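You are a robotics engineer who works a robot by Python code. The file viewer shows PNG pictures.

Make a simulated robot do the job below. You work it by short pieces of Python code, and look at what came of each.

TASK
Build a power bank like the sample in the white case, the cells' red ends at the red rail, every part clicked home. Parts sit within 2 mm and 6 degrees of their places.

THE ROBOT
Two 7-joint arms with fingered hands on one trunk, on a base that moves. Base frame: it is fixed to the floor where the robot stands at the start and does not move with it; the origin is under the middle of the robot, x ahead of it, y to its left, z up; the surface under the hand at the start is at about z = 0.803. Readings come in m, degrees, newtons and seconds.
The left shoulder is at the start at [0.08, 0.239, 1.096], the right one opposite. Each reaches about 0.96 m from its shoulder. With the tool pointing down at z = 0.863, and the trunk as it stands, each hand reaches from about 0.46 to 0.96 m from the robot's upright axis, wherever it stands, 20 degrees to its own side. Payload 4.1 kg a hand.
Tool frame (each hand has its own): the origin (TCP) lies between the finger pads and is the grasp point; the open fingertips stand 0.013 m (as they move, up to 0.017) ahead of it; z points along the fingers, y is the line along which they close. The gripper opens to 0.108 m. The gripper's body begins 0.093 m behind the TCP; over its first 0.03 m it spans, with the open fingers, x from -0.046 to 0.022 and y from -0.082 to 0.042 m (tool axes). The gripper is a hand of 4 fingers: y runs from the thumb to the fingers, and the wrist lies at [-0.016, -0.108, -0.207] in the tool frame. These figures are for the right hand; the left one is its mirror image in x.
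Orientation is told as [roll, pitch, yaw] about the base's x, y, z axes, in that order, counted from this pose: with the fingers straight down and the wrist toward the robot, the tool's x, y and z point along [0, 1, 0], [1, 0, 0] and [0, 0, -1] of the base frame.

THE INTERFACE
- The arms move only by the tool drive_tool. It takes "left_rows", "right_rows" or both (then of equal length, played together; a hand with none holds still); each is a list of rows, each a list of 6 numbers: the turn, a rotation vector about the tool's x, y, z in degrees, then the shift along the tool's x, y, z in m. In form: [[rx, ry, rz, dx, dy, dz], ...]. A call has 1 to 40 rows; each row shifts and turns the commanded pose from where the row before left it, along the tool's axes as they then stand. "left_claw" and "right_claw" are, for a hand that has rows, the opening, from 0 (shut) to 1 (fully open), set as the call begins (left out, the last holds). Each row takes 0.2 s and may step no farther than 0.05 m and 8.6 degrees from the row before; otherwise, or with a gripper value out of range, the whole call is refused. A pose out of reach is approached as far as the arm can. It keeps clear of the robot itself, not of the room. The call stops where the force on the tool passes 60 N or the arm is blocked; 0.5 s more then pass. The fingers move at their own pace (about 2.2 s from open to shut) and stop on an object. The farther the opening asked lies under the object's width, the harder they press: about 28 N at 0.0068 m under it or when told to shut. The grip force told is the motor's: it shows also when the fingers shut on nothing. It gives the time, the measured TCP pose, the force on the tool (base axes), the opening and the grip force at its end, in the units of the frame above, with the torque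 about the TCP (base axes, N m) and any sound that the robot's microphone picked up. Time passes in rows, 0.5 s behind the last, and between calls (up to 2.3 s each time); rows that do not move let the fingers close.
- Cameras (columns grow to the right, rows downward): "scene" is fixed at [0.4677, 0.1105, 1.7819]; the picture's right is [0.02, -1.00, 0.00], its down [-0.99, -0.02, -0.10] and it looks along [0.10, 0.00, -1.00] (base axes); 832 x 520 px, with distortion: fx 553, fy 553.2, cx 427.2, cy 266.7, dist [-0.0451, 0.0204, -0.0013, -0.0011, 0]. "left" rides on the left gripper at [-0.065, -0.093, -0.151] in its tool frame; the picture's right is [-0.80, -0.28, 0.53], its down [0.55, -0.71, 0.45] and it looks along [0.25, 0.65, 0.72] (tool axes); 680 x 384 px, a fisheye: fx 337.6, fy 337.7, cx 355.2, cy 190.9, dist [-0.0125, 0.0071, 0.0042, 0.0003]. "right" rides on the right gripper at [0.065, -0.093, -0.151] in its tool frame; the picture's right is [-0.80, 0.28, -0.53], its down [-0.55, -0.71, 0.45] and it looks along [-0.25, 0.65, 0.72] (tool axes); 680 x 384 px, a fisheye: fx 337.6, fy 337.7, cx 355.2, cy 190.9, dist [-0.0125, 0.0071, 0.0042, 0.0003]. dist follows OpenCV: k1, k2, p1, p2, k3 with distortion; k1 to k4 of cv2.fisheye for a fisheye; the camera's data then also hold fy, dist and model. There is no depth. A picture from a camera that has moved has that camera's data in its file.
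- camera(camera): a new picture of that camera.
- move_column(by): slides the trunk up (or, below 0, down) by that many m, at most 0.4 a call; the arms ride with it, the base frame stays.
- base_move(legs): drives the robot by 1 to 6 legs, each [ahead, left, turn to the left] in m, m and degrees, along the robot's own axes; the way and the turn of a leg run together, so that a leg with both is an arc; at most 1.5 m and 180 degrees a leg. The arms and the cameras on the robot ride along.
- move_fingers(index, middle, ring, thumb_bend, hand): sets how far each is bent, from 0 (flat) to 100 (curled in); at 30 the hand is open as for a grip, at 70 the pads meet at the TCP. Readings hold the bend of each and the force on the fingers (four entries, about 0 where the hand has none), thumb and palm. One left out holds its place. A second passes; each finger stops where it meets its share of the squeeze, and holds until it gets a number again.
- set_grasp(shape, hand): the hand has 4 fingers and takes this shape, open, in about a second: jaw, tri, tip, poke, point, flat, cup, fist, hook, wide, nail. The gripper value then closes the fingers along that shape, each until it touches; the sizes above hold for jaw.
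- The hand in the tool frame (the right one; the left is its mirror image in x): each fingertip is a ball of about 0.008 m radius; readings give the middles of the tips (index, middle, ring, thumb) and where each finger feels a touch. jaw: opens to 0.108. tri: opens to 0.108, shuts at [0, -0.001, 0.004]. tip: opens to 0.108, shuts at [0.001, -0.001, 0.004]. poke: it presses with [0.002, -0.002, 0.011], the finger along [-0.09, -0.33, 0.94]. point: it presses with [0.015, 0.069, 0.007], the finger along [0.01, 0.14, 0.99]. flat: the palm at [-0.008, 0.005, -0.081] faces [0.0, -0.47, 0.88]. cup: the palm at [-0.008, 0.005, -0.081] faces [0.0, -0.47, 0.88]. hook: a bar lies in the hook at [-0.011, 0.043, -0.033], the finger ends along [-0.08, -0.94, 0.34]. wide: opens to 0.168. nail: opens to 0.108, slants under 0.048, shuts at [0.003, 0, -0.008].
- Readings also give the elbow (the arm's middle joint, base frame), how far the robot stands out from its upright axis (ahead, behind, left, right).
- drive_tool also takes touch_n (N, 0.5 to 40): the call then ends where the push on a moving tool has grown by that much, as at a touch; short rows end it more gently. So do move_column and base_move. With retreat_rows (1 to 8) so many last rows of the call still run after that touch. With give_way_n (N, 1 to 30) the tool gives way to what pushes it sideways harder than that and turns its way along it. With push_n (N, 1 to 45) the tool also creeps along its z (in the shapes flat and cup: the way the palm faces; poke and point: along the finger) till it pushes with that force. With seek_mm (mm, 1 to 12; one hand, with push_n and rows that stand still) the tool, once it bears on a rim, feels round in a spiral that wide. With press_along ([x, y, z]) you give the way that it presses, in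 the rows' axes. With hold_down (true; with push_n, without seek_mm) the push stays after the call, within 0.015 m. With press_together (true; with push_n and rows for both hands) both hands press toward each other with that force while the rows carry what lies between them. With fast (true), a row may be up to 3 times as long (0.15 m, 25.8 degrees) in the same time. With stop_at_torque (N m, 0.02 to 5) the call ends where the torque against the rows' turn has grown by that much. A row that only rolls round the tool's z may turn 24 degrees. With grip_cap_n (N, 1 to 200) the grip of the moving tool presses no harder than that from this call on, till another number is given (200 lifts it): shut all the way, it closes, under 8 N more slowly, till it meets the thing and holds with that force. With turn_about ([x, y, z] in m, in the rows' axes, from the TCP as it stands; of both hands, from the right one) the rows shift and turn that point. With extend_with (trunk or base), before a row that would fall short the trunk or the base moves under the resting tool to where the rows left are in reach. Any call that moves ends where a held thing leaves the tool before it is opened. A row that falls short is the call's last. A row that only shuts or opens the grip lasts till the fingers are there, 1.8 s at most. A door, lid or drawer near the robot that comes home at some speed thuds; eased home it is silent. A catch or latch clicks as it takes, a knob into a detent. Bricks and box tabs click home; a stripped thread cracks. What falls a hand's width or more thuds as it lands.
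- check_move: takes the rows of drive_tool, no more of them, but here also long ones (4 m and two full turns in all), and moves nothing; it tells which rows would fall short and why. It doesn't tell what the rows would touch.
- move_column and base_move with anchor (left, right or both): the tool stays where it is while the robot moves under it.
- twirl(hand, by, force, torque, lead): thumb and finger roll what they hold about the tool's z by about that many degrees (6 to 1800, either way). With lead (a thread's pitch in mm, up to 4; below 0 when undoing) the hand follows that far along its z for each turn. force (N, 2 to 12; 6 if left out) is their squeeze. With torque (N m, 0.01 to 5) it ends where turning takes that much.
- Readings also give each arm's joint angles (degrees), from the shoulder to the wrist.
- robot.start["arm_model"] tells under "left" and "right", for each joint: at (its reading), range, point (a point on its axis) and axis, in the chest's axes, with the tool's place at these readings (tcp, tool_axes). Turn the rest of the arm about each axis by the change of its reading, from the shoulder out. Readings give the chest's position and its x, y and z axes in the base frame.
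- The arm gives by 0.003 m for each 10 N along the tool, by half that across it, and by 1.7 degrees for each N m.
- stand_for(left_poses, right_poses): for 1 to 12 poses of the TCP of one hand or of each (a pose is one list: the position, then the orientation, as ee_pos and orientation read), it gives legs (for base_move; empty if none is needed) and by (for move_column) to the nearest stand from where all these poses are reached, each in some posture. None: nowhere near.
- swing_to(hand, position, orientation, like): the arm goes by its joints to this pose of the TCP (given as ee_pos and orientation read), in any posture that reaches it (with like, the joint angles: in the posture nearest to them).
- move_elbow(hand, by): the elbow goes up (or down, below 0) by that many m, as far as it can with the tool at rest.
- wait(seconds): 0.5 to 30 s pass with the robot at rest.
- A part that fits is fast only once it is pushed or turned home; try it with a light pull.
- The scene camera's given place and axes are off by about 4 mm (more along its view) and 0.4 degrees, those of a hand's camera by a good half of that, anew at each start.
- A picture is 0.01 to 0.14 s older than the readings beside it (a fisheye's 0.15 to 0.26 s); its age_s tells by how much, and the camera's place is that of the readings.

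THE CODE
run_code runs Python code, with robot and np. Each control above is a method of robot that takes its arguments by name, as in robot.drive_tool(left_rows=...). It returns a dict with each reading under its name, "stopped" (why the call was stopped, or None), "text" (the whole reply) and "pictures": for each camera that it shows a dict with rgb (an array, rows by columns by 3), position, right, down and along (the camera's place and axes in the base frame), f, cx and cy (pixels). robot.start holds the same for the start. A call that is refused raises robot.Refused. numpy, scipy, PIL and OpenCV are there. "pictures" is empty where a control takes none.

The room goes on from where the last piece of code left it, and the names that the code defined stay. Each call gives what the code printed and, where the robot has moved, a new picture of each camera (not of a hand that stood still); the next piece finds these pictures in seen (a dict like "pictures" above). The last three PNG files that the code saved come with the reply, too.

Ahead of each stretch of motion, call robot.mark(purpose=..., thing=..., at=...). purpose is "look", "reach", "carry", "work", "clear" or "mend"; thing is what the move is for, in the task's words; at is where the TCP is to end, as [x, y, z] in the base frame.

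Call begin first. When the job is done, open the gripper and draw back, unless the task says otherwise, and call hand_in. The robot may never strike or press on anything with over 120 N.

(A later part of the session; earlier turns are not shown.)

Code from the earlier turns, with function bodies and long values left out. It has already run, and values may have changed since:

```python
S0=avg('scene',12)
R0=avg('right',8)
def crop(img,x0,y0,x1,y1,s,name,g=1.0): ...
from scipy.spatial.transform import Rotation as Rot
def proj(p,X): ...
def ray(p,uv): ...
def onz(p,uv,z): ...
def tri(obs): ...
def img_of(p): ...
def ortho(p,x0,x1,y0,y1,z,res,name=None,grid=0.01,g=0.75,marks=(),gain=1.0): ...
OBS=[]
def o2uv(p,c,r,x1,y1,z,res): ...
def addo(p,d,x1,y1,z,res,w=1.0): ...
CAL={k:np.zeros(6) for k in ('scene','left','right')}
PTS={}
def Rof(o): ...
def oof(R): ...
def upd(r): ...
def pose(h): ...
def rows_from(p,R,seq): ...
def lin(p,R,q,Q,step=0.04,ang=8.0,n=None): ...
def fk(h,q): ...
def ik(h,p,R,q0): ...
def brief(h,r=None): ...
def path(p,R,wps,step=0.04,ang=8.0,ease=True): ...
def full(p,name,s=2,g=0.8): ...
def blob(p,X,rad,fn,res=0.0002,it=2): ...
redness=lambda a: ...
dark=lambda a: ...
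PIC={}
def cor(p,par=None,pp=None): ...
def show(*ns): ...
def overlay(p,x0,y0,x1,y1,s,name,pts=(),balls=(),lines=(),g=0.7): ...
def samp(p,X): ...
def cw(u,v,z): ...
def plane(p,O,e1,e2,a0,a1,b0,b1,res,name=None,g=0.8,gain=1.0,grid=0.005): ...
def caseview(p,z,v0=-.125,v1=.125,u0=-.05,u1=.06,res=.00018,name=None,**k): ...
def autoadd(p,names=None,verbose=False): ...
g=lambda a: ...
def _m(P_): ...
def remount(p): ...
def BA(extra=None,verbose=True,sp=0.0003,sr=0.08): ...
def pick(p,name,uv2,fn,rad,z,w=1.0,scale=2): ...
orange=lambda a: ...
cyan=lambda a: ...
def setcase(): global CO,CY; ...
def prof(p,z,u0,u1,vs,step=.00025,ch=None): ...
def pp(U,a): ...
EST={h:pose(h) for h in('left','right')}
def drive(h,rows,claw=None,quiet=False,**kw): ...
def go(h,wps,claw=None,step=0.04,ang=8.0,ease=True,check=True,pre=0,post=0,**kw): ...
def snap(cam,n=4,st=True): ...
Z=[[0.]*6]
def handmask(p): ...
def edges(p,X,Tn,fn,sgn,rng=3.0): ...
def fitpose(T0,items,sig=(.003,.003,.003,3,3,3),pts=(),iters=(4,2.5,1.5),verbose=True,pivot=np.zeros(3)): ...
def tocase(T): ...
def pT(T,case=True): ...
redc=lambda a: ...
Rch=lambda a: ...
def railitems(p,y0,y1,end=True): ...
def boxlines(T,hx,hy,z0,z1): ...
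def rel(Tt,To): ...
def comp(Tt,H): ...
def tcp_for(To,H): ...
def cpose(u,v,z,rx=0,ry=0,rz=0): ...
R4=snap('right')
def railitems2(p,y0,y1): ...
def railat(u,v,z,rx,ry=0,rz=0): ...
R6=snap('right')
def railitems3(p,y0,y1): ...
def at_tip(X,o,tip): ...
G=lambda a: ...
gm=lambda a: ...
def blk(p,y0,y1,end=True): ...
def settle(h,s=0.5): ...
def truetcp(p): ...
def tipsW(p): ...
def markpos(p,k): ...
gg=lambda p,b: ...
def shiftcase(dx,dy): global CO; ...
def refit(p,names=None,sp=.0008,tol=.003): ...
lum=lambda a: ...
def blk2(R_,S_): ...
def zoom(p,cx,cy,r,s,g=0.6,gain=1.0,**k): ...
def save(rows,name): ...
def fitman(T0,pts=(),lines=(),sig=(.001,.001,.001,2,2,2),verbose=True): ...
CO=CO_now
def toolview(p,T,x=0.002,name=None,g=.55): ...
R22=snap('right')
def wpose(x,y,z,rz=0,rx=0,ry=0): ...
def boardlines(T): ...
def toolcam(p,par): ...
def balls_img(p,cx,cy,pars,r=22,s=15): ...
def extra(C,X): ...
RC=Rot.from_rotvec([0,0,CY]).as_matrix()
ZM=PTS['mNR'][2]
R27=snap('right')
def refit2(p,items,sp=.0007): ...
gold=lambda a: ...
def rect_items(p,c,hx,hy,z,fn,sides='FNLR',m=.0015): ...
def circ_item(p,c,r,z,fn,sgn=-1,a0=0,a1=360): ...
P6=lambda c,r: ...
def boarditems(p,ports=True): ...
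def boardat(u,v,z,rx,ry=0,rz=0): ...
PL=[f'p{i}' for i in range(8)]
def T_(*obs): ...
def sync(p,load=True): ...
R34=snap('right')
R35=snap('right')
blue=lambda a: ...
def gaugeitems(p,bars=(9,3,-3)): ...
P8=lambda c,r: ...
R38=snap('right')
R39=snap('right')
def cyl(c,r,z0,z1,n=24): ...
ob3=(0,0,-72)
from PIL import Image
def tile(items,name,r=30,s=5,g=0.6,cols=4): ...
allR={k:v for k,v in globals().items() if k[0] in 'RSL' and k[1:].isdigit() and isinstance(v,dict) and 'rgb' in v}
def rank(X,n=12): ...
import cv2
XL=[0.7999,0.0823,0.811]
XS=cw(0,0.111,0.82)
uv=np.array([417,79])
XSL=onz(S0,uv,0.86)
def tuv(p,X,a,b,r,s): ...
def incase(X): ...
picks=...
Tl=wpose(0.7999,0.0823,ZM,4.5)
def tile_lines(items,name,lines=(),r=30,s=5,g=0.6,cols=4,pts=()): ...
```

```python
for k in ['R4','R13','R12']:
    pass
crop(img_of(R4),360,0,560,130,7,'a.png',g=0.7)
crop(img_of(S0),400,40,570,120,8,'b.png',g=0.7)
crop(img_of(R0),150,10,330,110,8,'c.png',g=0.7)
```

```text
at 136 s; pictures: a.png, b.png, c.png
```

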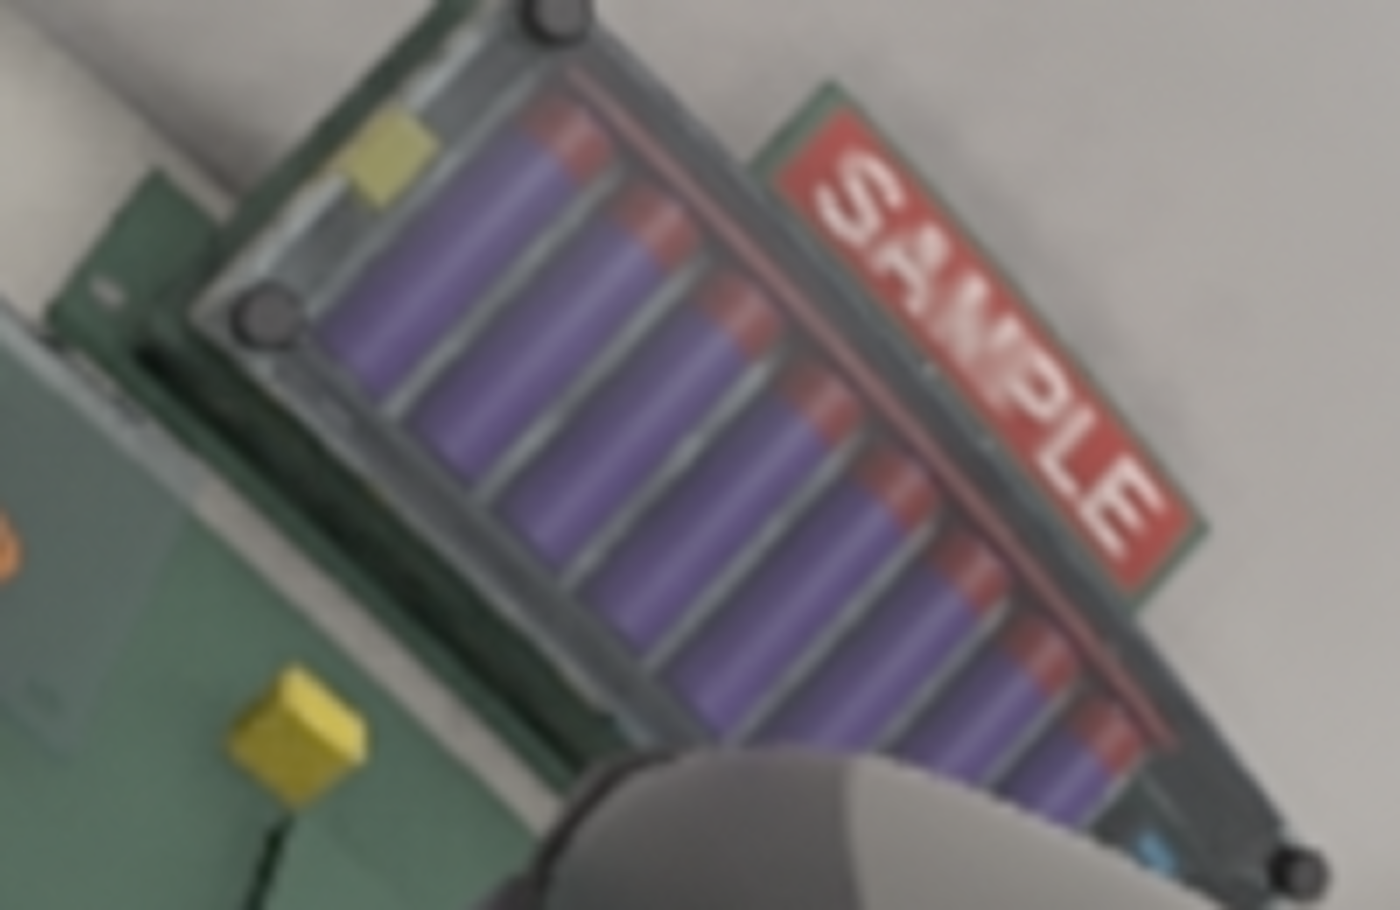

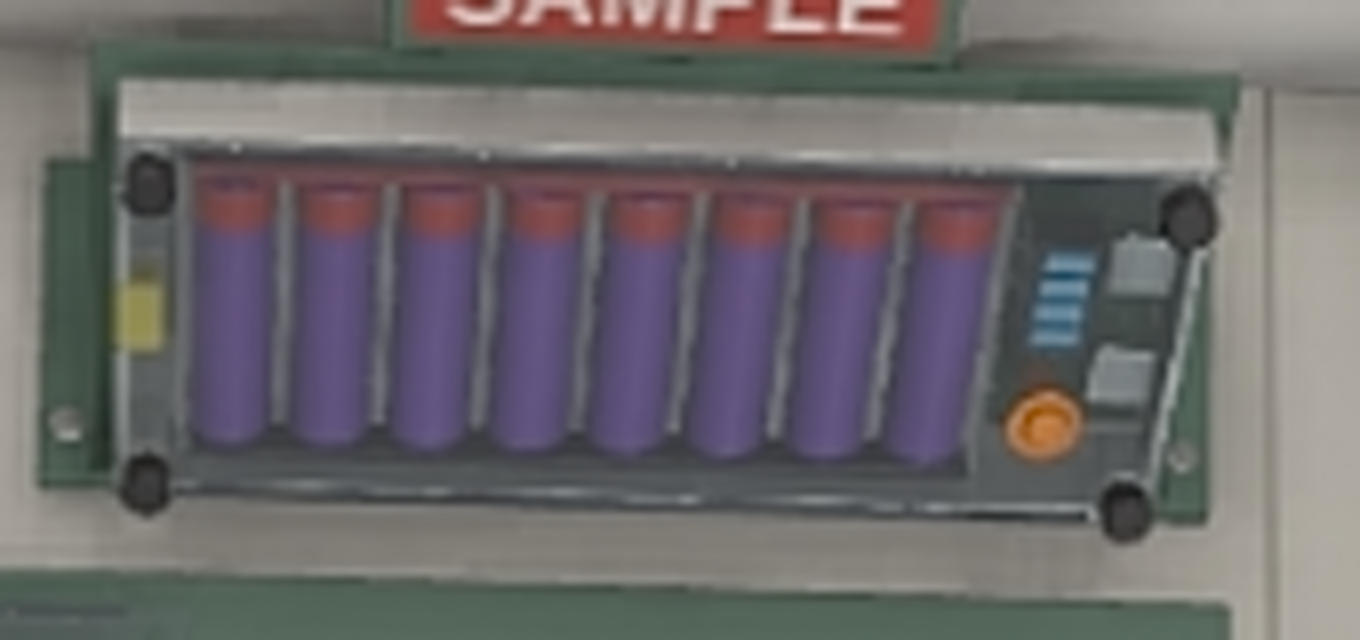

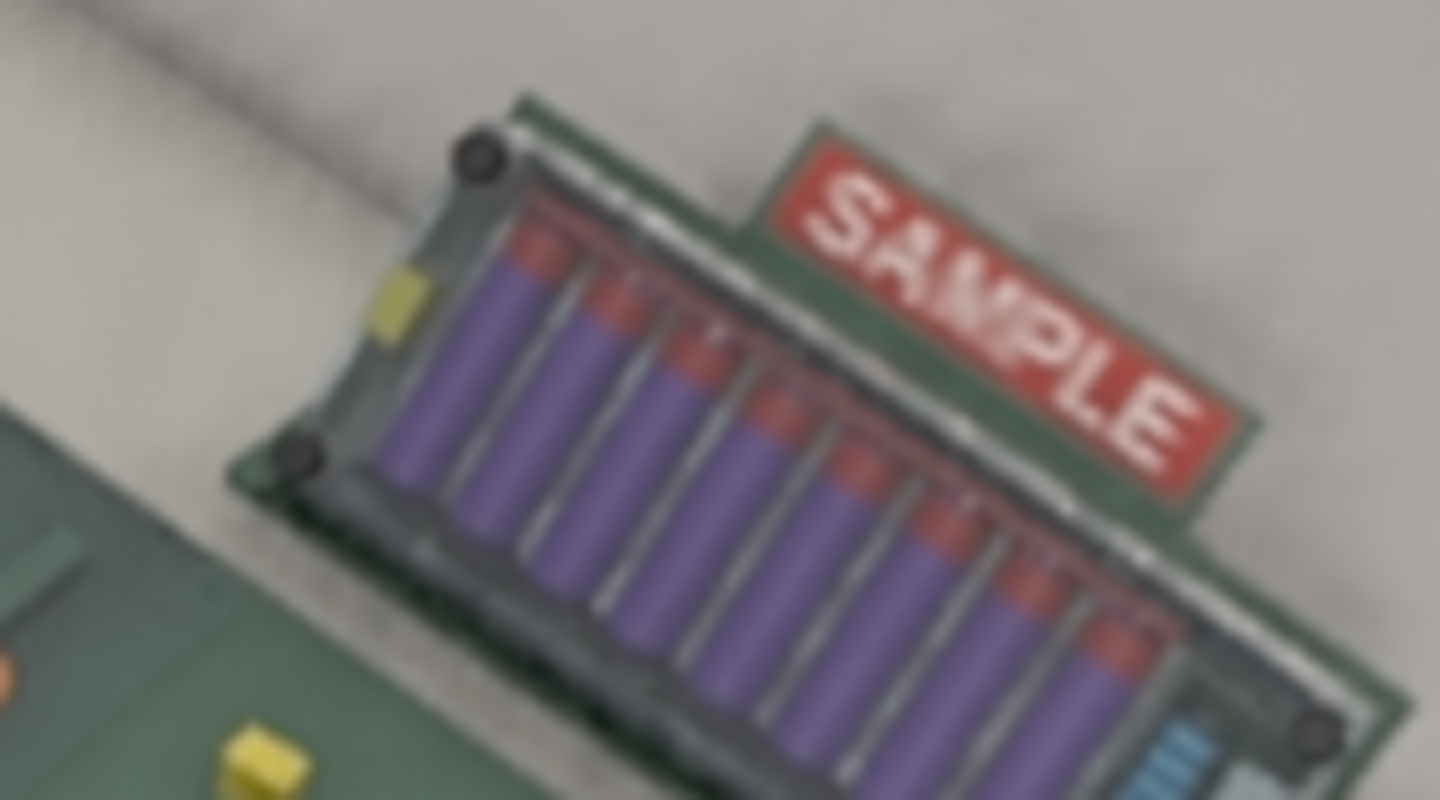

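```python
XR=[0.775,0.075,0.809]
Tr=wpose(0.768,0.065,ZM,0)
tile_lines([(allR[k],XR) for k in ['R39','R38','R34','R27','R22','R14']],'a.png',boxlines(Tr,0.0125,0.021,0,0.006)+boxlines(Tl,0.00515,0.0079,0.0013,0.0153),r=60,s=4,cols=3)
```

```text
at 136 s; pictures: a.png
```

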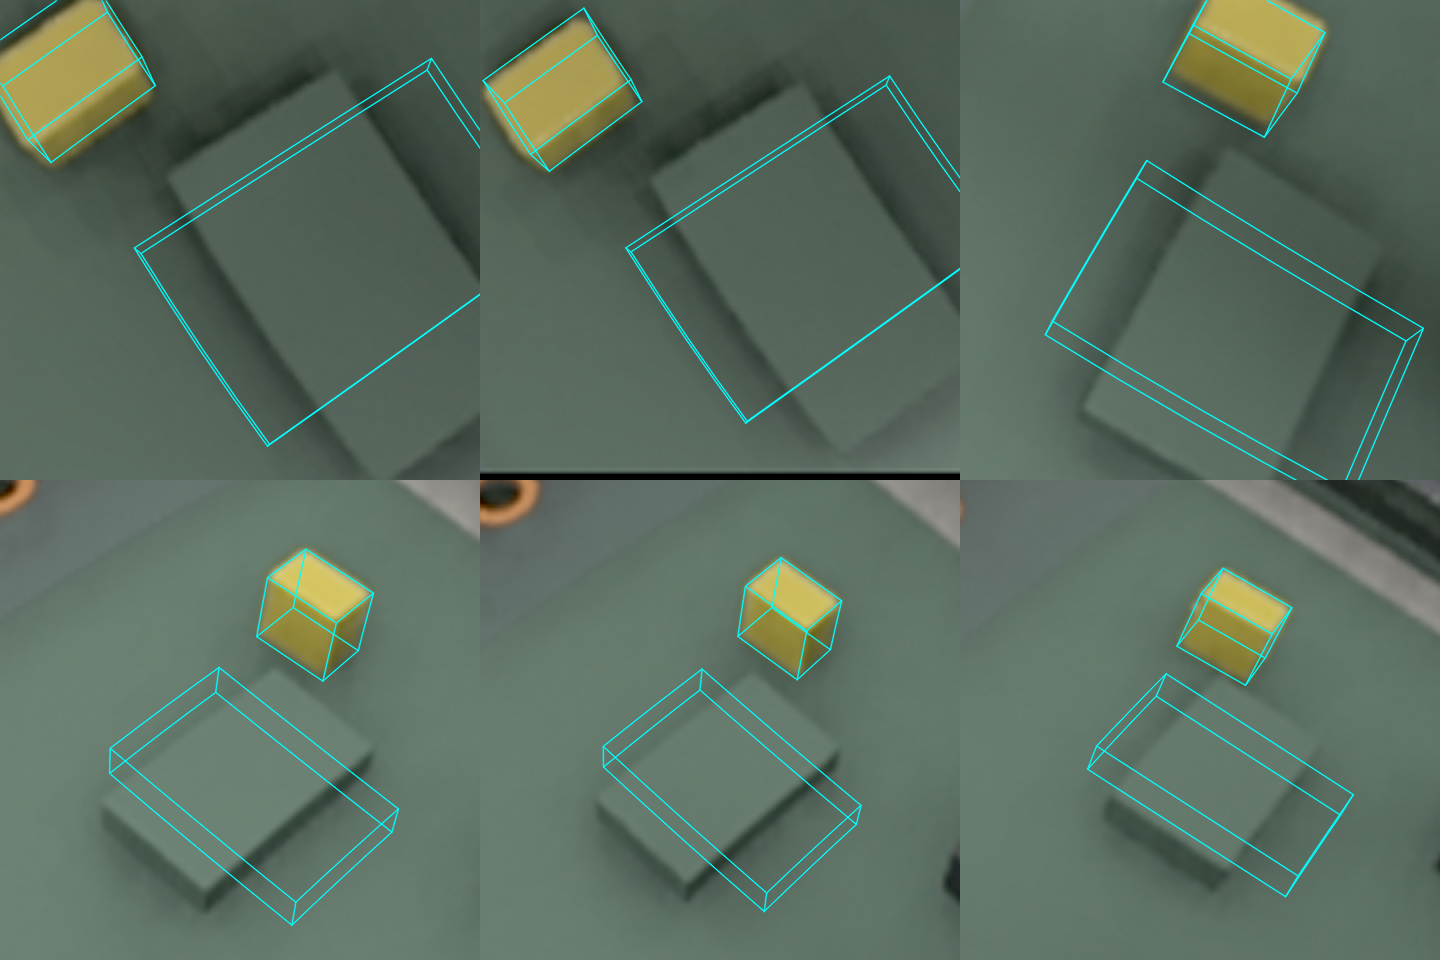

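```python
def tuv(p,X,a,b,r,s): 
    return proj(cor(p),np.array(X))-r+np.array([a,b])/s
for nm,pk in [('FL',[(R39,167,177),(R38,170,182),(R34,269,148),(R27,275,188),(R22,275,192)]),('FR',[(R39,335,68),(R38,321,84),(R34,423,244),(R27,375,268),(R22,360,268)])]:
    res=tri([(cor(p),tuv(p,XR,a,b,60,4)) for p,a,b in pk]); print(nm,res)
print(robot.check_move.__doc__)
def chk(h,wps,start=None):
    p,R=EST[h] if start is None else start
    rows=[]
    for pos,o in wps:
        R2=Rof(o); pos=np.array(pos,float)
        rv=Rot.from_matrix(R.T@R2).as_rotvec()
        rows.append(list(np.degrees(rv))+list(R.T@(pos-p))); p,R=pos,R2
    r=robot.check_move(**{h+'_rows':[[float(x) for x in w] for w in rows]}); print(r['text'])
chk('left',[((0.62,0.28,1.02),(0,0,0)),((0.78,0.10,0.88),(0,0,7)),((0.7999,0.0843,0.8075),(0,0,7)),((0.7999,0.0843,0.86),(0,0,7)),((0.66,0.16,0.88),(0,0,45)),((0.553,0.2088,0.86),(0,0,91)),((0.553,0.2088,0.8175),(0,0,91))])
chk('right',[((0.529,0.01,0.87),(0,0,-72)),((0.6,-0.08,0.9),(0,0,-20)),((0.665,-0.13,0.89),(0,0,35))])
```

```text
FL (array([0.7855, 0.0779, 0.8118]), [array([-0.4, -2.6]), array([ 0.7, -1.6]), array([-1.5,  1.9]), array([-0.3, -0.4]), array([-1. , -0.6])])
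FR (array([0.7856, 0.0544, 0.8113]), [array([-0. , -1.8]), array([ 0.5, -1.1]), array([-1.7,  1.8]), array([-0.4, -0.5]), array([-0.1, -0.4])])
None
left hand would fall short: row 2, 3, 4, 5, 6, 7 (row 2: the arm would meet the other arm; short by 0.069 m and 2.0 degrees; the last pose is in reach with the trunk moved by -0.15 m; with extend_with the robot looks for a place from which the rows are in reach)
left fingertips at the last pose, as now bent (base frame): [[0.56, 0.269, 0.814], [0.541, 0.27, 0.814], [0.523, 0.269, 0.818], [0.546, 0.147, 0.816]]
every row is in reach
right fingertips at the last pose, as now bent (base frame): [[0.672, -0.124, 0.896], [0.668, -0.141, 0.952], [0.676, -0.157, 0.959], [0.656, -0.136, 0.898]]
at 136 s; pictures: scene
```

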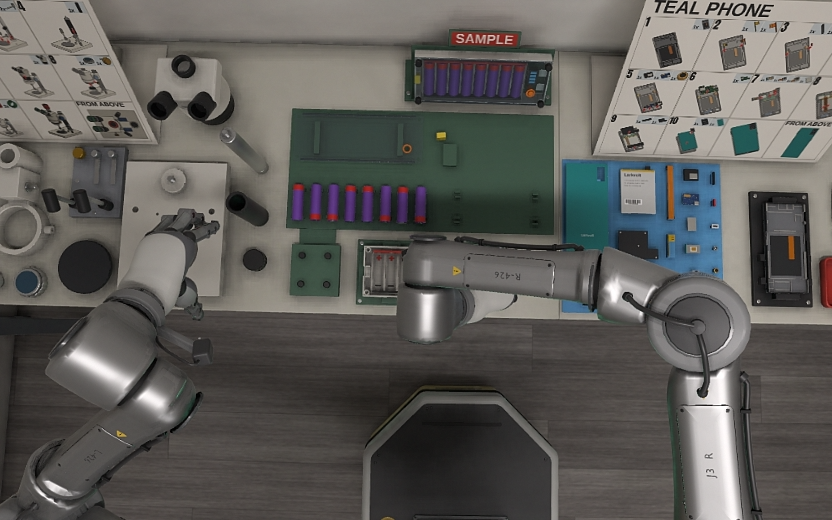

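```python
PARK=np.array([0.655,-0.15,0.89])
robot.mark(purpose='clear',thing='button',at=[float(x) for x in PARK])
p0=EST['right'][0].copy(); print(p0)
r=drive('right',Z+[[0,0,0,0,0,-0.002],[0,0,0,0,0,-0.004]],claw=0.12,grip_cap_n=15)
r=go('right',[(p0+[0,0,0.035],ob3),(p0+[0.02,-0.02,0.065],(0,0,-60)),((0.61,-0.10,0.90),(0,0,-10)),(PARK,(0,0,35))],step=0.035)
R45=snap('right'); refit(R45,PL+['hFR','hFL','hNL'])
full(R45,'a.png',s=2)
S20=snap('scene'); crop(img_of(S20),345,225,515,320,8,'b.png',g=0.8)
```

```text
[0.5271 0.0105 0.8222]
t=138.3 right pos [527.8  11.2 828.1] ori [-0.2, 0.0, -71.7] F [-0.8, 0.4, 0.5] T [-0.01, -0.02, 0.01] w 0.0145 grip 0.1 ff [0.0, 0.0, 0.0, 0.0, 0.0, 0.1] stopped None
   | right joints allow a turn about the tool's z of: [230.0, -130.0]
t=142.1 right pos [ 656.1 -151.5  890.3] ori [0.1, -0.4, 34.7] F [-0.7, 0.0, 0.9] T [-0.02, 0.07, -0.01] w 0.0126 grip 0.1 ff [0.0, 0.1, 0.0, 0.0, 0.0, 0.0] stopped None
   | right joints allow a turn about the tool's z of: [350.0, 0.0]
  refit 8 [-0.55 -0.02 -0.01] [ 0.33  2.1  -0.5 ] rms 0.6
at 143 s; pictures: scene, right, a.png, b.png
```

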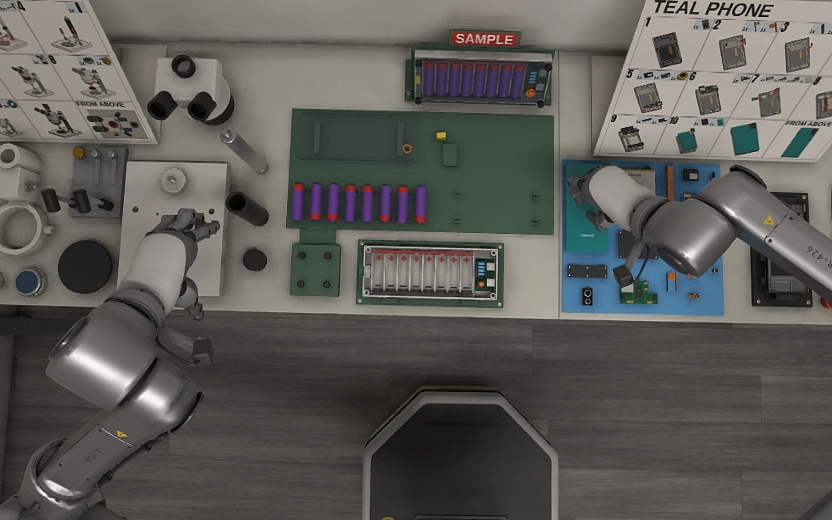

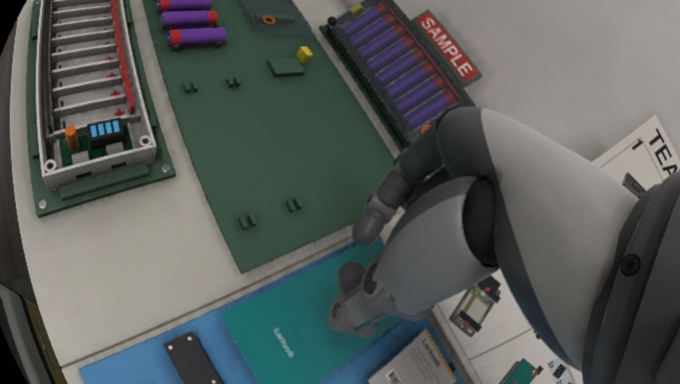

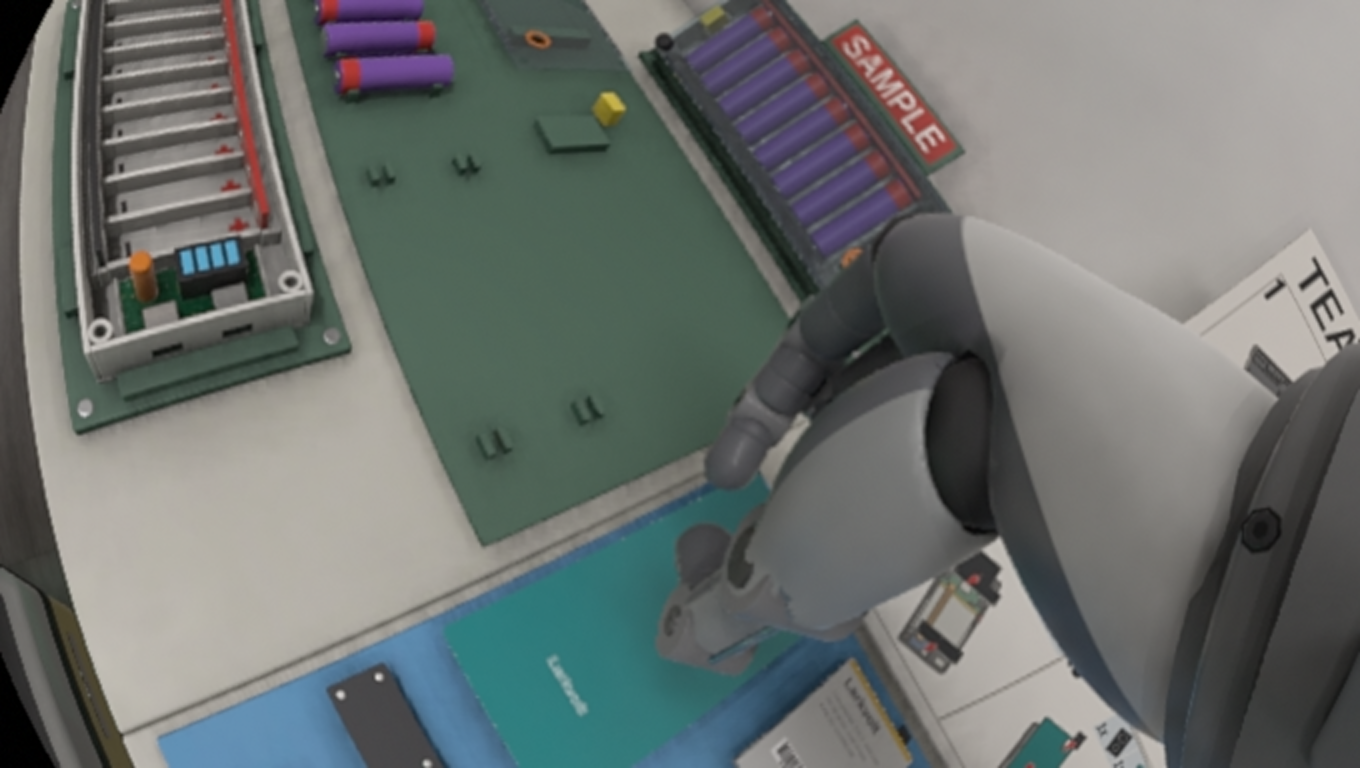

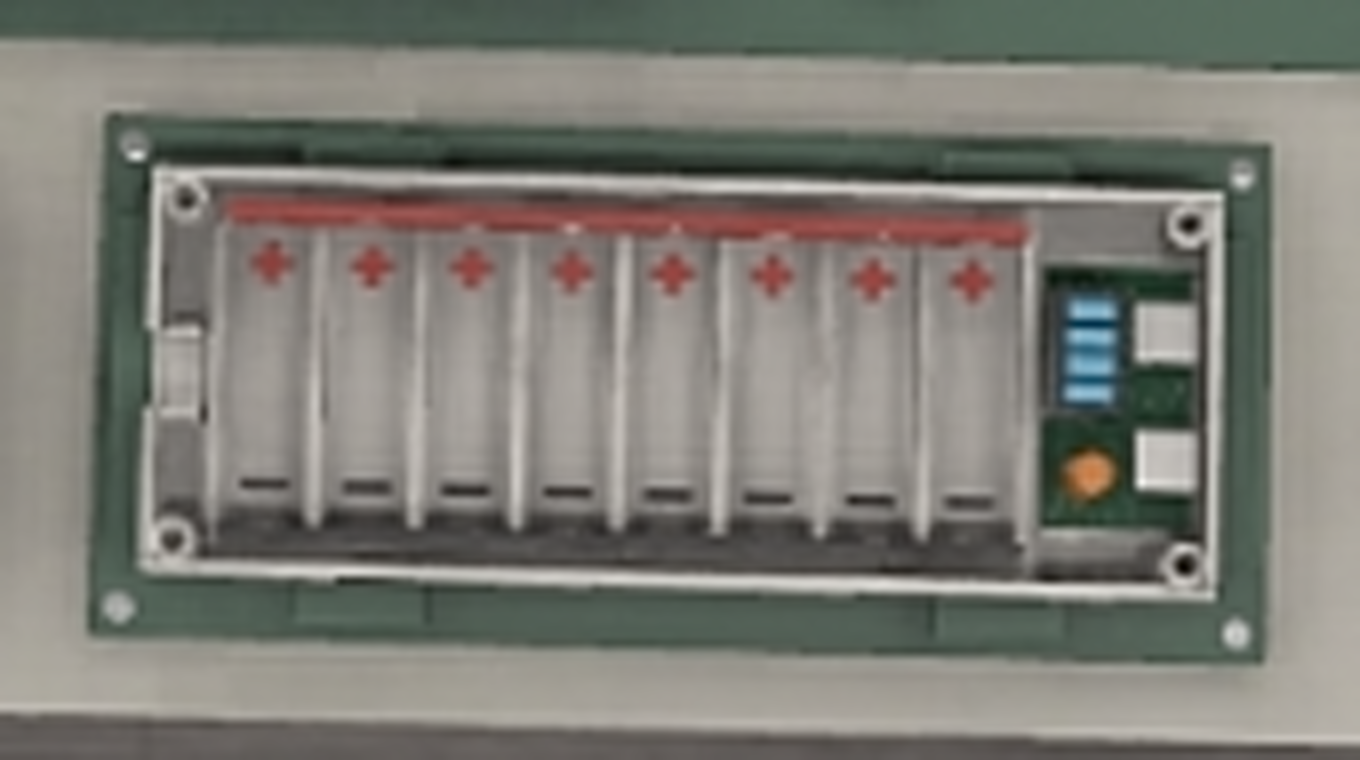

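```python
LAMP=np.array([0.7999,0.0823,0.8184])
oL=(0,0,3)
midL=np.array([-0.0021,-0.0006,-0.0083])
gl=at_tip(LAMP+[0,0.0022,-0.0022],oL,midL); print(gl)
chk('left',[((0.62,0.28,1.0),(0,0,0)),((0.78,0.10,0.88),oL),(gl,oL),(gl+[0,0,0.05],oL),((0.66,0.16,0.88),(0,0,45)),((0.553,0.2088,0.86),(0,0,89)),((0.553,0.2088,0.8175),(0,0,89))])
```

```text
[0.8004 0.0866 0.8079]
every row is in reach
left fingertips at the last pose, as now bent (base frame): [[0.562, 0.269, 0.814], [0.543, 0.27, 0.814], [0.525, 0.27, 0.818], [0.543, 0.147, 0.816]]
at 143 s; pictures: scene
```

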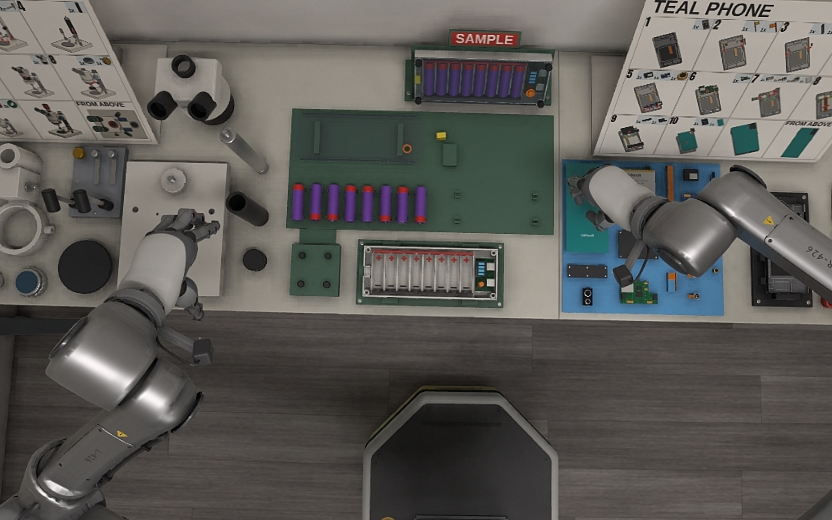

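```python
robot.mark(purpose='reach',thing='lamp',at=[float(x) for x in gl])
r=upd(robot.set_grasp(shape='nail',hand='left'))
r=go('left',[((0.575,0.33,1.0),(0,0,0)),((0.64,0.255,0.95),(0,0,1))],claw=0.15,step=0.045)
L20=snap('left'); full(L20,'a.png',s=2)
print(L20['tips']); print(CAL)
```

```text
t=147.0 left pos [636.4 252.7 951.5] ori [0.1, 0.0, 1.1] F [-0.2, -0.3, 0.0] T [-0.02, 0.0, 0.0] w 0.017 grip 0.1 ff [0.0, 0.0, 0.0, 0.1, 0.1, 0.0] stopped None
   | left joints allow a turn about the tool's z of: [230.0, -110.0]
[[-0.0015  0.0147 -0.0084]
 [ 0.0097 -0.0037 -0.0513]
 [ 0.0268 -0.0071 -0.0603]
 [-0.0008 -0.0172 -0.0086]]
{'scene': array([ 0.0023, -0.007 , -0.0055,  0.0027, -0.0014,  0.0021]), 'left': array([ 0.0002,  0.0017, -0.0024,  0.0018,  0.0011,  0.    ]), 'right': array([ 0.0003,  0.0014, -0.0017, -0.0003, -0.0001, -0.0014])}
at 148 s; pictures: scene, left, a.png
```

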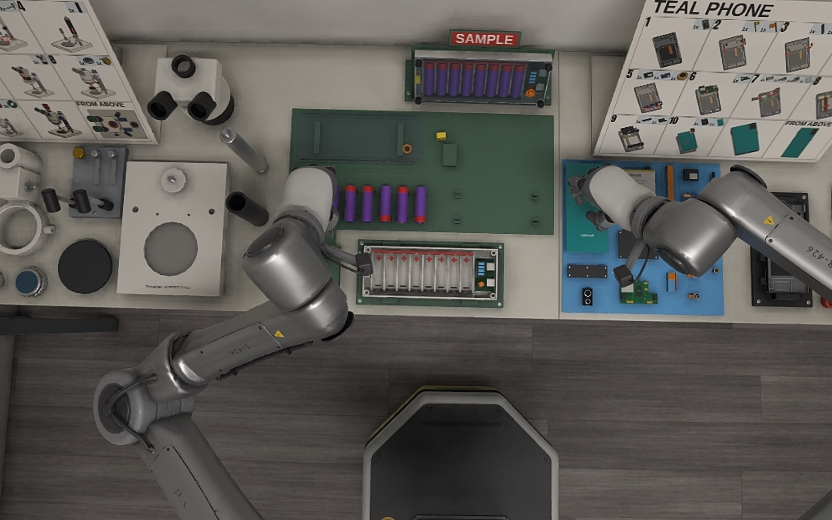

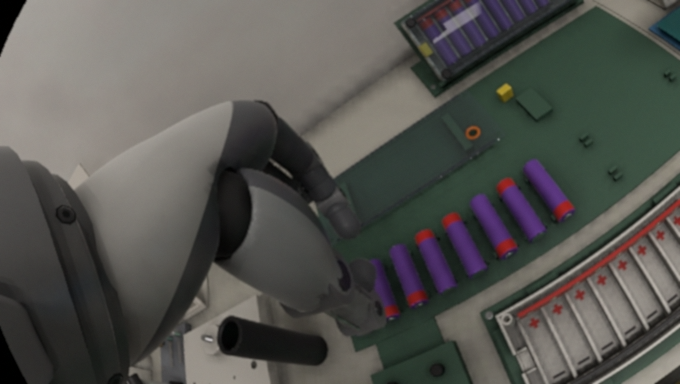

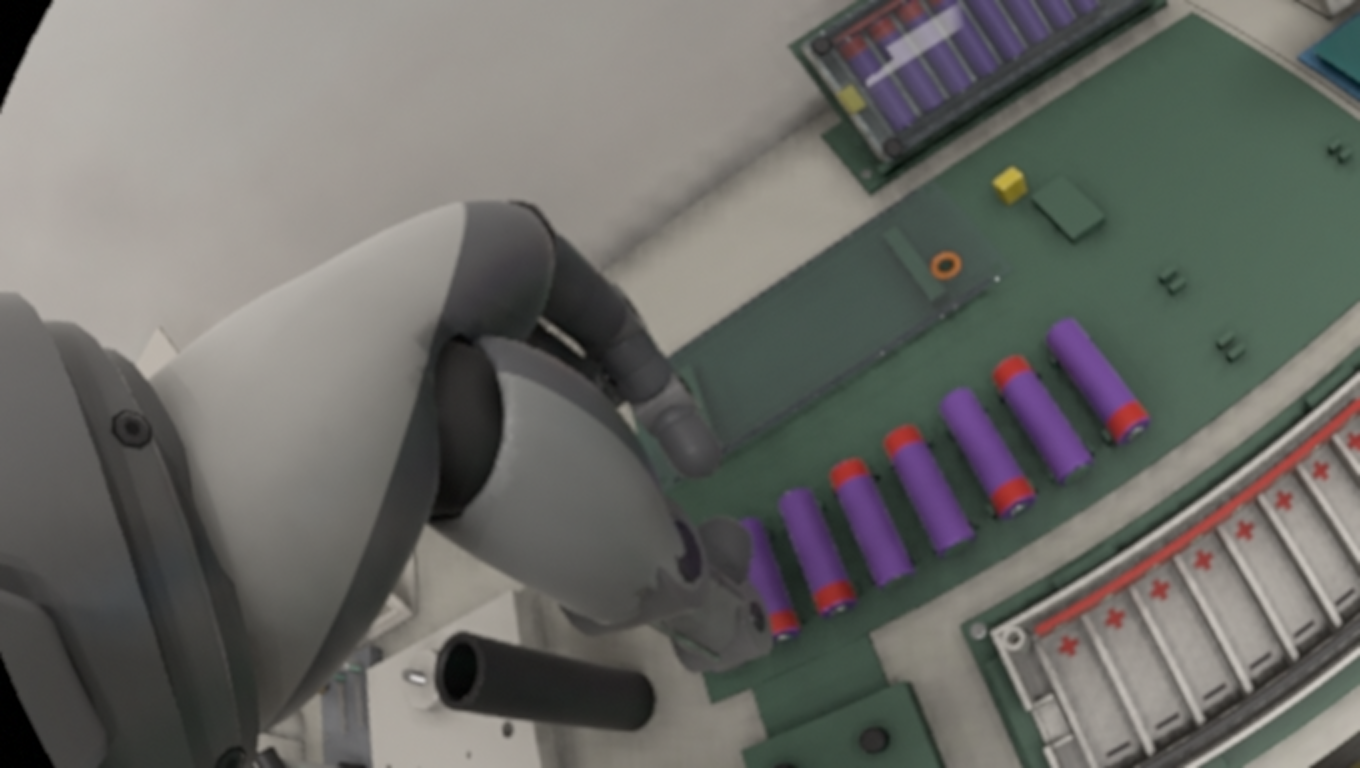

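```python
print(L20['tcp'][0], oof(L20['tcp'][1]), EST['left'][0])
refit(L20,PL[:7]+['hFL','pin2'])
print(truetcp(L20)[0])
tw=tipsW(L20)
overlay(L20,290,170,420,320,7,'a.png',balls=[(tw[0],0.008),(tw[3],0.008)],g=0.6)
tile_lines([(L20,XL),(L20,PTS['ring']),(L20,XSL),(R45,XL)],'b.png',boxlines(Tl,0.00515,0.0079,0.0013,0.0153),r=22,s=8,pts=[PTS['ring']])
print(type(OBS), len(OBS)); print(list(OBS.items())[:1] if isinstance(OBS,dict) else OBS[0][1:] )
```

```text
[0.6365 0.2527 0.9513] [0.1 0.  1.1] [0.64  0.255 0.95 ]
  refit 9 [-0.   -0.01  0.14] [0.33 1.58 0.06] rms 0.24
[0.6368 0.2543 0.9514]
<class 'list'> 155
({'position': array([0.4677, 0.1105, 1.7819]), 'right': array([ 0.0215, -0.9998,  0.    ]), 'down': array([-0.995 , -0.0214, -0.098 ]), 'along': array([ 0.098 ,  0.0021, -0.9952]), 'f': 553.0, 'cx': 427.2, 'cy': 266.7, 'fy': 553.2, 'dist': array([-0.0451,  0.0204, -0.0013, -0.0011,  0.    ]), 'model': 'radial', 'age_s': 0.082, 'rgb': array([[[103, 103, 101],
        [101, 101,  99],
        [ 98,  98,  95],
        ...,
        [120, 114, 105],
        [120, 115, 106],
        [121, 115, 106]],

       [[133, 135, 133],
        [133, 135, 133],
        [134, 136, 133],
        ...,
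        [133, 127, 118],
        [132, 126, 116],
        [131, 125, 115]],

       [[129, 130, 129],
        [130, 131, 130],
        [129, 130, 129],
        ...,
        [177, 170, 161],
        [175, 168, 159],
        [176, 168, 159]],

       ...,

       [[100,  98,  97],
        [100,  98,  97],
        [100,  98,  97],
        ...,
        [100,  97,  96],
        [102,  99,  97],
        [107, 103, 101]],

       [[101,  98,  97],
        [101,  98,  97],
        [101,  99,  98],
        ...,
        [102,  99,  97],
        [106, 103, 101],
        [109, 107, 105]],

       [[101,  97,  96],
        [100,  98,  96],
        [100,  98,  97],
        ...,
        [106, 103, 102],
        [110, 107, 105],
        [115, 112, 110]]], shape=(520, 832, 3), dtype=uint8), 'f32': array([[[103.    , 103.5833, 101.4167],
        [101.    , 101.5833,  99.3333],
        [ 98.25  ,  98.6667,  95.9167],
        ...,
        [120.    , 114.3333, 105.6667],
        [120.6667, 115.0833, 106.    ],
        [121.25  , 115.75  , 106.5   ]],

       [[133.6667, 135.    , 133.5   ],
        [133.8333, 135.3333, 133.4167],
        [134.75  , 136.    , 133.9167],
        ...,
        [133.9167, 127.5   , 118.1667],
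        [132.25  , 126.0833, 116.5   ],
        [131.9167, 125.3333, 115.9167]],

       [[129.0833, 130.5833, 129.5   ],
        [130.0833, 131.6667, 130.    ],
        [129.75  , 130.9167, 129.4167],
        ...,
        [177.9167, 170.8333, 161.3333],
        [175.8333, 168.4167, 159.25  ],
        [176.0833, 168.25  , 159.3333]],

       ...,

       [[100.5833,  98.1667,  97.4167],
        [100.5   ,  98.1667,  97.5833],
        [100.4167,  98.25  ,  97.3333],
        ...,
        [100.75  ,  97.6667,  96.0833],
        [102.6667,  99.4167,  97.75  ],
        [107.    , 103.8333, 101.8333]],

       [[101.3333,  98.75  ,  97.9167],
        [101.    ,  98.8333,  97.8333],
        [101.8333,  99.4167,  98.4167],
        ...,
        [102.25  ,  99.3333,  97.75  ],
        [106.    , 103.0833, 101.4167],
        [109.9167, 107.0833, 105.    ]],

       [[101.    ,  97.75  ,  96.8333],
        [100.4167,  98.1667,  96.9167],
        [100.5833,  98.5   ,  97.    ],
        ...,
        [106.5833, 103.5   , 102.1667],
        [110.3333, 107.1667, 105.5   ],
        [115.    , 112.0833, 110.25  ]]], shape=(520, 832, 3), dtype=float32), 'sd': np.float32(0.7233255), 'cam': 'scene'}, array([292.068 , 108.2757]), 0.6)
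at 148 s; pictures: a.png, b.png
```

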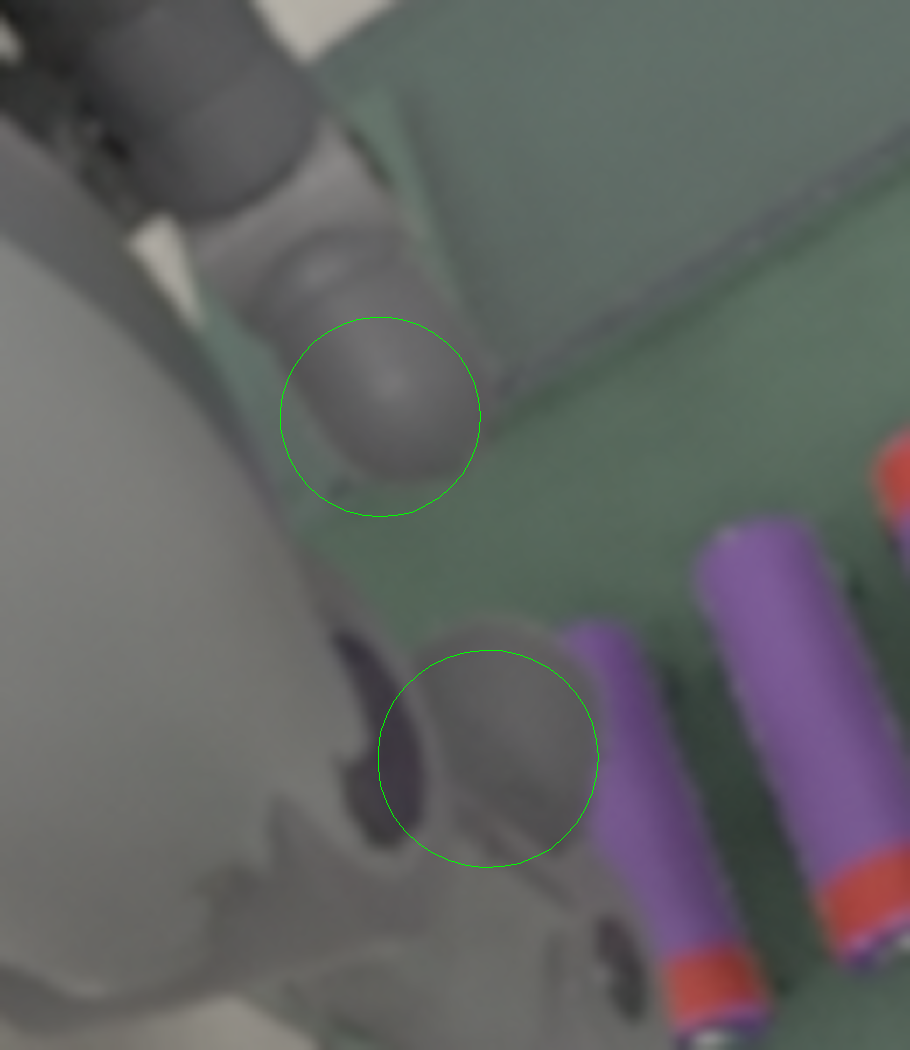

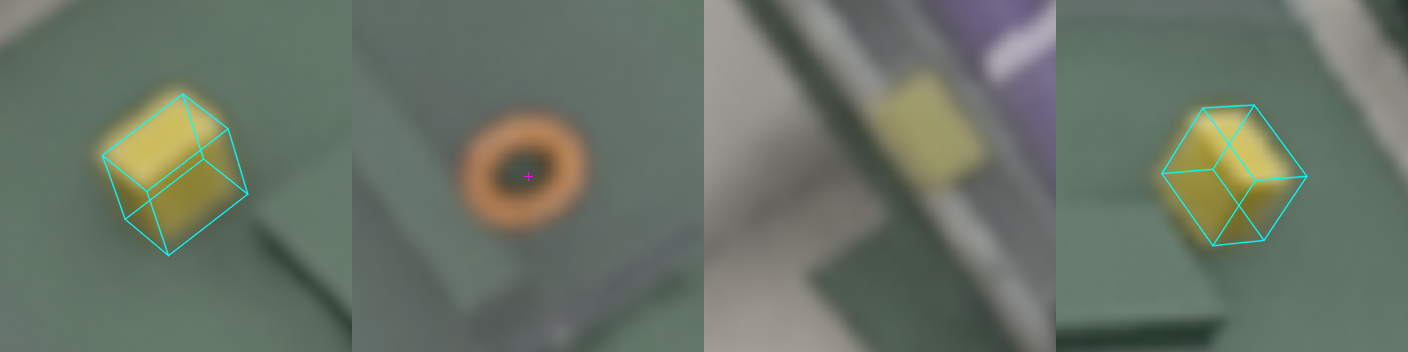

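```python
def mirview(p,name=None,half=0.035,res=0.00008,ctr=(0,0,-0.008)):
    # view of the tool-frame plane through ctr, normal to the camera direction; left is mirrored
    t=truetcp(p); m=np.array([-1,1,1]) if p['cam']=='left' else np.array([1,1,1])
    c0=np.array([0.065,-0.093,-0.151]); d=np.array(ctr)-c0; d/=np.linalg.norm(d)
    e1=np.cross(d,[0,-1,0]); e1/=np.linalg.norm(e1); e2=np.cross(d,e1)
    a=np.arange(-half,half,res); A,B=np.meshgrid(a,a)
    P=np.array(ctr)+A[...,None]*e1+B[...,None]*e2
    W=t[0]+(P*m)@t[1].T
    uv=proj(cor(p),W.reshape(-1,3)).reshape(A.shape+(2,)).astype(np.float32)
    o=cv2.remap(img_of(p).astype(np.float32),uv[...,0],uv[...,1],cv2.INTER_CUBIC)
    o=np.ascontiguousarray((255*(np.clip(o*1.6,0,255)/255)**0.8).astype(np.uint8))
    for k in (0,3):
        q=np.array(p['tips'][k])*m; v=q-c0; s=((np.array(ctr)-c0)@d)/(v@d); w=c0+v*s-np.array(ctr)
        cv2.circle(o,(int((w@e1+half)/res),int((w@e2+half)/res)),int(0.008*s/res),(0,255,0),1)
    return o
Image.fromarray(np.hstack([mirview(L20,res=0.00014),mirview(R45,res=0.00014),mirview(R38,res=0.00014)])).save('a.png')
print(L20['tips'],R45['tips'],R38['tips'])
```

```text
[[-0.0015  0.0147 -0.0084]
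 [ 0.0097 -0.0037 -0.0513]
 [ 0.0268 -0.0071 -0.0603]
 [-0.0008 -0.0172 -0.0086]] [[ 0.0016  0.016  -0.0074]
 [-0.0087 -0.0043 -0.0508]
 [-0.0268 -0.0079 -0.0599]
 [ 0.0012 -0.0145 -0.0073]] [[ 0.0017  0.0186 -0.0077]
 [-0.01   -0.0037 -0.0506]
 [-0.0271 -0.0081 -0.06  ]
 [ 0.0002 -0.0194 -0.0086]]
at 148 s; pictures: a.png
```

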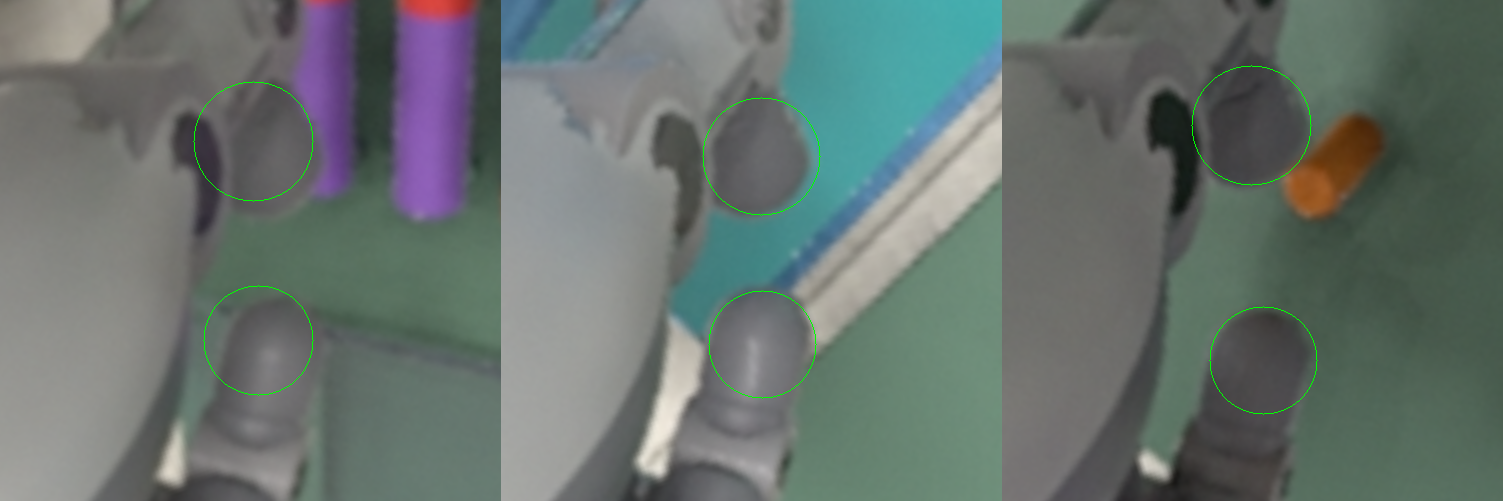

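```python
from scipy.optimize import least_squares
print([ (o[0],np.round(o[2],1).tolist(),o[3]) for o in OBS if o[1].get('cam')=='left'])
def mirpt(p,k,dx,dy,ctr=(0,0,-0.008)):
    # pixel where tip k truly shows, given an offset (m) in the mirview plane
    t=truetcp(p); m=np.array([-1,1,1]) if p['cam']=='left' else np.array([1,1,1])
    c0=np.array([0.065,-0.093,-0.151]); d=np.array(ctr)-c0; d/=np.linalg.norm(d)
    e1=np.cross(d,[0,-1,0]); e1/=np.linalg.norm(e1); e2=np.cross(d,e1)
    q=np.array(p['tips'][k])*m; v=q-c0; s=((np.array(ctr)-c0)@d)/(v@d); w=c0+v*s+dx*e1+dy*e2
    return proj(cor(p),t[0]+t[1]@(w*m))
LOBS=[(o[1],np.array(PTS[o[0]]),o[2],o[3]) for o in OBS if o[1].get('cam')=='left' and o[0] in PTS]
def addobs(p,names):
    for n in names:
        X=np.array(PTS[n]); uv=proj(cor(p),X); H,W=p['rgb'].shape[:2]
        if not(12<uv[0]<W-12 and 12<uv[1]<H-12): continue
        fn,rad=(redness,0.008) if n[0]=='p' and n[1].isdigit() else (orange,0.011) if n=='ring' else (dark,0.0085) if n.startswith('pin') else (dark,0.0036)
        b=blob(p,X,rad,fn); print(n,np.round(b[0]-uv,1),end='; ')
        LOBS.append((p,X,b[0],0.35))
addobs(L20,PL[:7]+['hFL','ring'])
TOBS=[(L20,0,mirpt(L20,0,0.00224,0.00224),0.7),(L20,3,mirpt(L20,3,0.0028,0.0021),0.7)]
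def calL(apply=True):
    ps=[]
    for o in LOBS:
        if not any(o[0] is q for q in ps): ps.append(o[0])
    def fun(x):
        par=x[:6]; common=x[6:9]; res=list(par[:3]/np.radians(0.25))+list(par[3:]/0.0025)+list(common/0.002)
        for i,p in enumerate(ps):
            pp=x[9+6*i:15+6*i]; res+=list(pp[:3]/np.radians(0.12))+list((pp[3:]-common)/0.0009)
            c=cor(p,par,pp)
            for o in LOBS:
                if o[0] is p: res+=list((proj(c,o[1])-o[2])/o[3])
        for p,k,uv,s in TOBS:
            c=cor(p,par,np.zeros(6)); X=p['tcp'][0]+p['tcp'][1]@np.array(p['tips'][k]); res+=list((proj(c,X)-uv)/s)
        return np.array(res)
    x0=np.zeros(9+6*len(ps)); x0[:6]=CAL['left']
    s=least_squares(fun,x0,x_scale=1e-3); x=s.x
    print('\ncal',np.degrees(x[:3]).round(2),(x[3:6]*1000).round(2),'common',(x[6:9]*1000).round(2),'rms',np.sqrt(np.mean(s.fun**2)).round(2),'tips',s.fun[-2*len(TOBS):].round(1))
    for i,p in enumerate(ps):
        pp=x[9+6*i:15+6*i]; print('  pic',np.degrees(pp[:3]).round(2),(pp[3:]*1000).round(2))
        if apply: PIC[id(p)]=pp.copy()
    if apply: CAL['left']=x[:6].copy()
calL()
Image.fromarray(np.hstack([mirview(L20,res=0.00014),mirview(R45,res=0.00014),mirview(R38,res=0.00014)])).save('a.png')
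print(truetcp(L20)[0],EST['left'][0])
```

```text
[('mFL', [401.2, 113.9], 0.6), ('mNL', [467.7, 219.0], 0.6), ('ring', [531.1, 59.1], 0.6), ('btn', [620.5, 13.2], 0.6), ('dot', [635.7, 14.8], 0.6), ('usb2', [638.6, 6.3], 0.6), ('gauge', [577.7, 16.4], 0.6), ('yel', [548.0, 32.2], 0.6), ('pin1', [510.0, 230.1], 0.6), ('pin2', [543.6, 207.7], 0.6), ('pin3', [533.4, 267.8], 0.6), ('pin4', [568.5, 244.0], 0.6), ('p0', [602.1, 168.6], 1.0), ('p1', [615.2, 158.3], 1.0), ('p2', [627.5, 148.3], 1.0), ('p3', [639.2, 138.6], 1.0), ('p4', [650.3, 129.2], 1.0), ('m0', [628.8, 199.6], 1.0), ('m1', [642.3, 188.6], 1.0), ('m2', [654.9, 177.7], 1.0), ('hFL', [585.8, 161.1], 1.0), ('hNL', [627.2, 211.0], 1.0), ('p0', [601.9, 168.5], 1.0), ('p1', [615.0, 158.3], 1.0), ('p2', [627.3, 148.3], 1.0), ('p3', [639.2, 138.5], 1.0), ('m0', [628.9, 199.5], 1.0), ('m1', [642.2, 188.4], 1.0), ('m2', [655.1, 177.2], 1.0), ('hFL', [585.5, 161.1], 1.0), ('hNL', [627.0, 211.0], 1.0)]
p0 [ 0.1 -0. ]; p1 [ 0.1 -0. ]; p2 [ 0. -0.]; p3 [-0. -0.]; p4 [-0.1  0.1]; p5 [0. 0.]; p6 [0. 0.]; hFL [0.3 0.2]; ring [-0.6 -0.6]; 
cal [ 0.12 -0.07 -0.07] [-0.43  3.67  0.61] common [ 1.88 -1.74  0.18] rms 0.36 tips [ 0.6  0.4 -0.6  0.1]
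  pic [-0.01 -0.05 -0.02] [ 1.85 -2.48  0.29]
  pic [-0.    0.   -0.01] [ 1.79 -1.88  0.18]
  pic [0.01 0.06 0.03] [ 2.37 -1.22  0.11]
[0.6389 0.2515 0.9514] [0.64  0.255 0.95 ]
at 148 s; pictures: a.png
```

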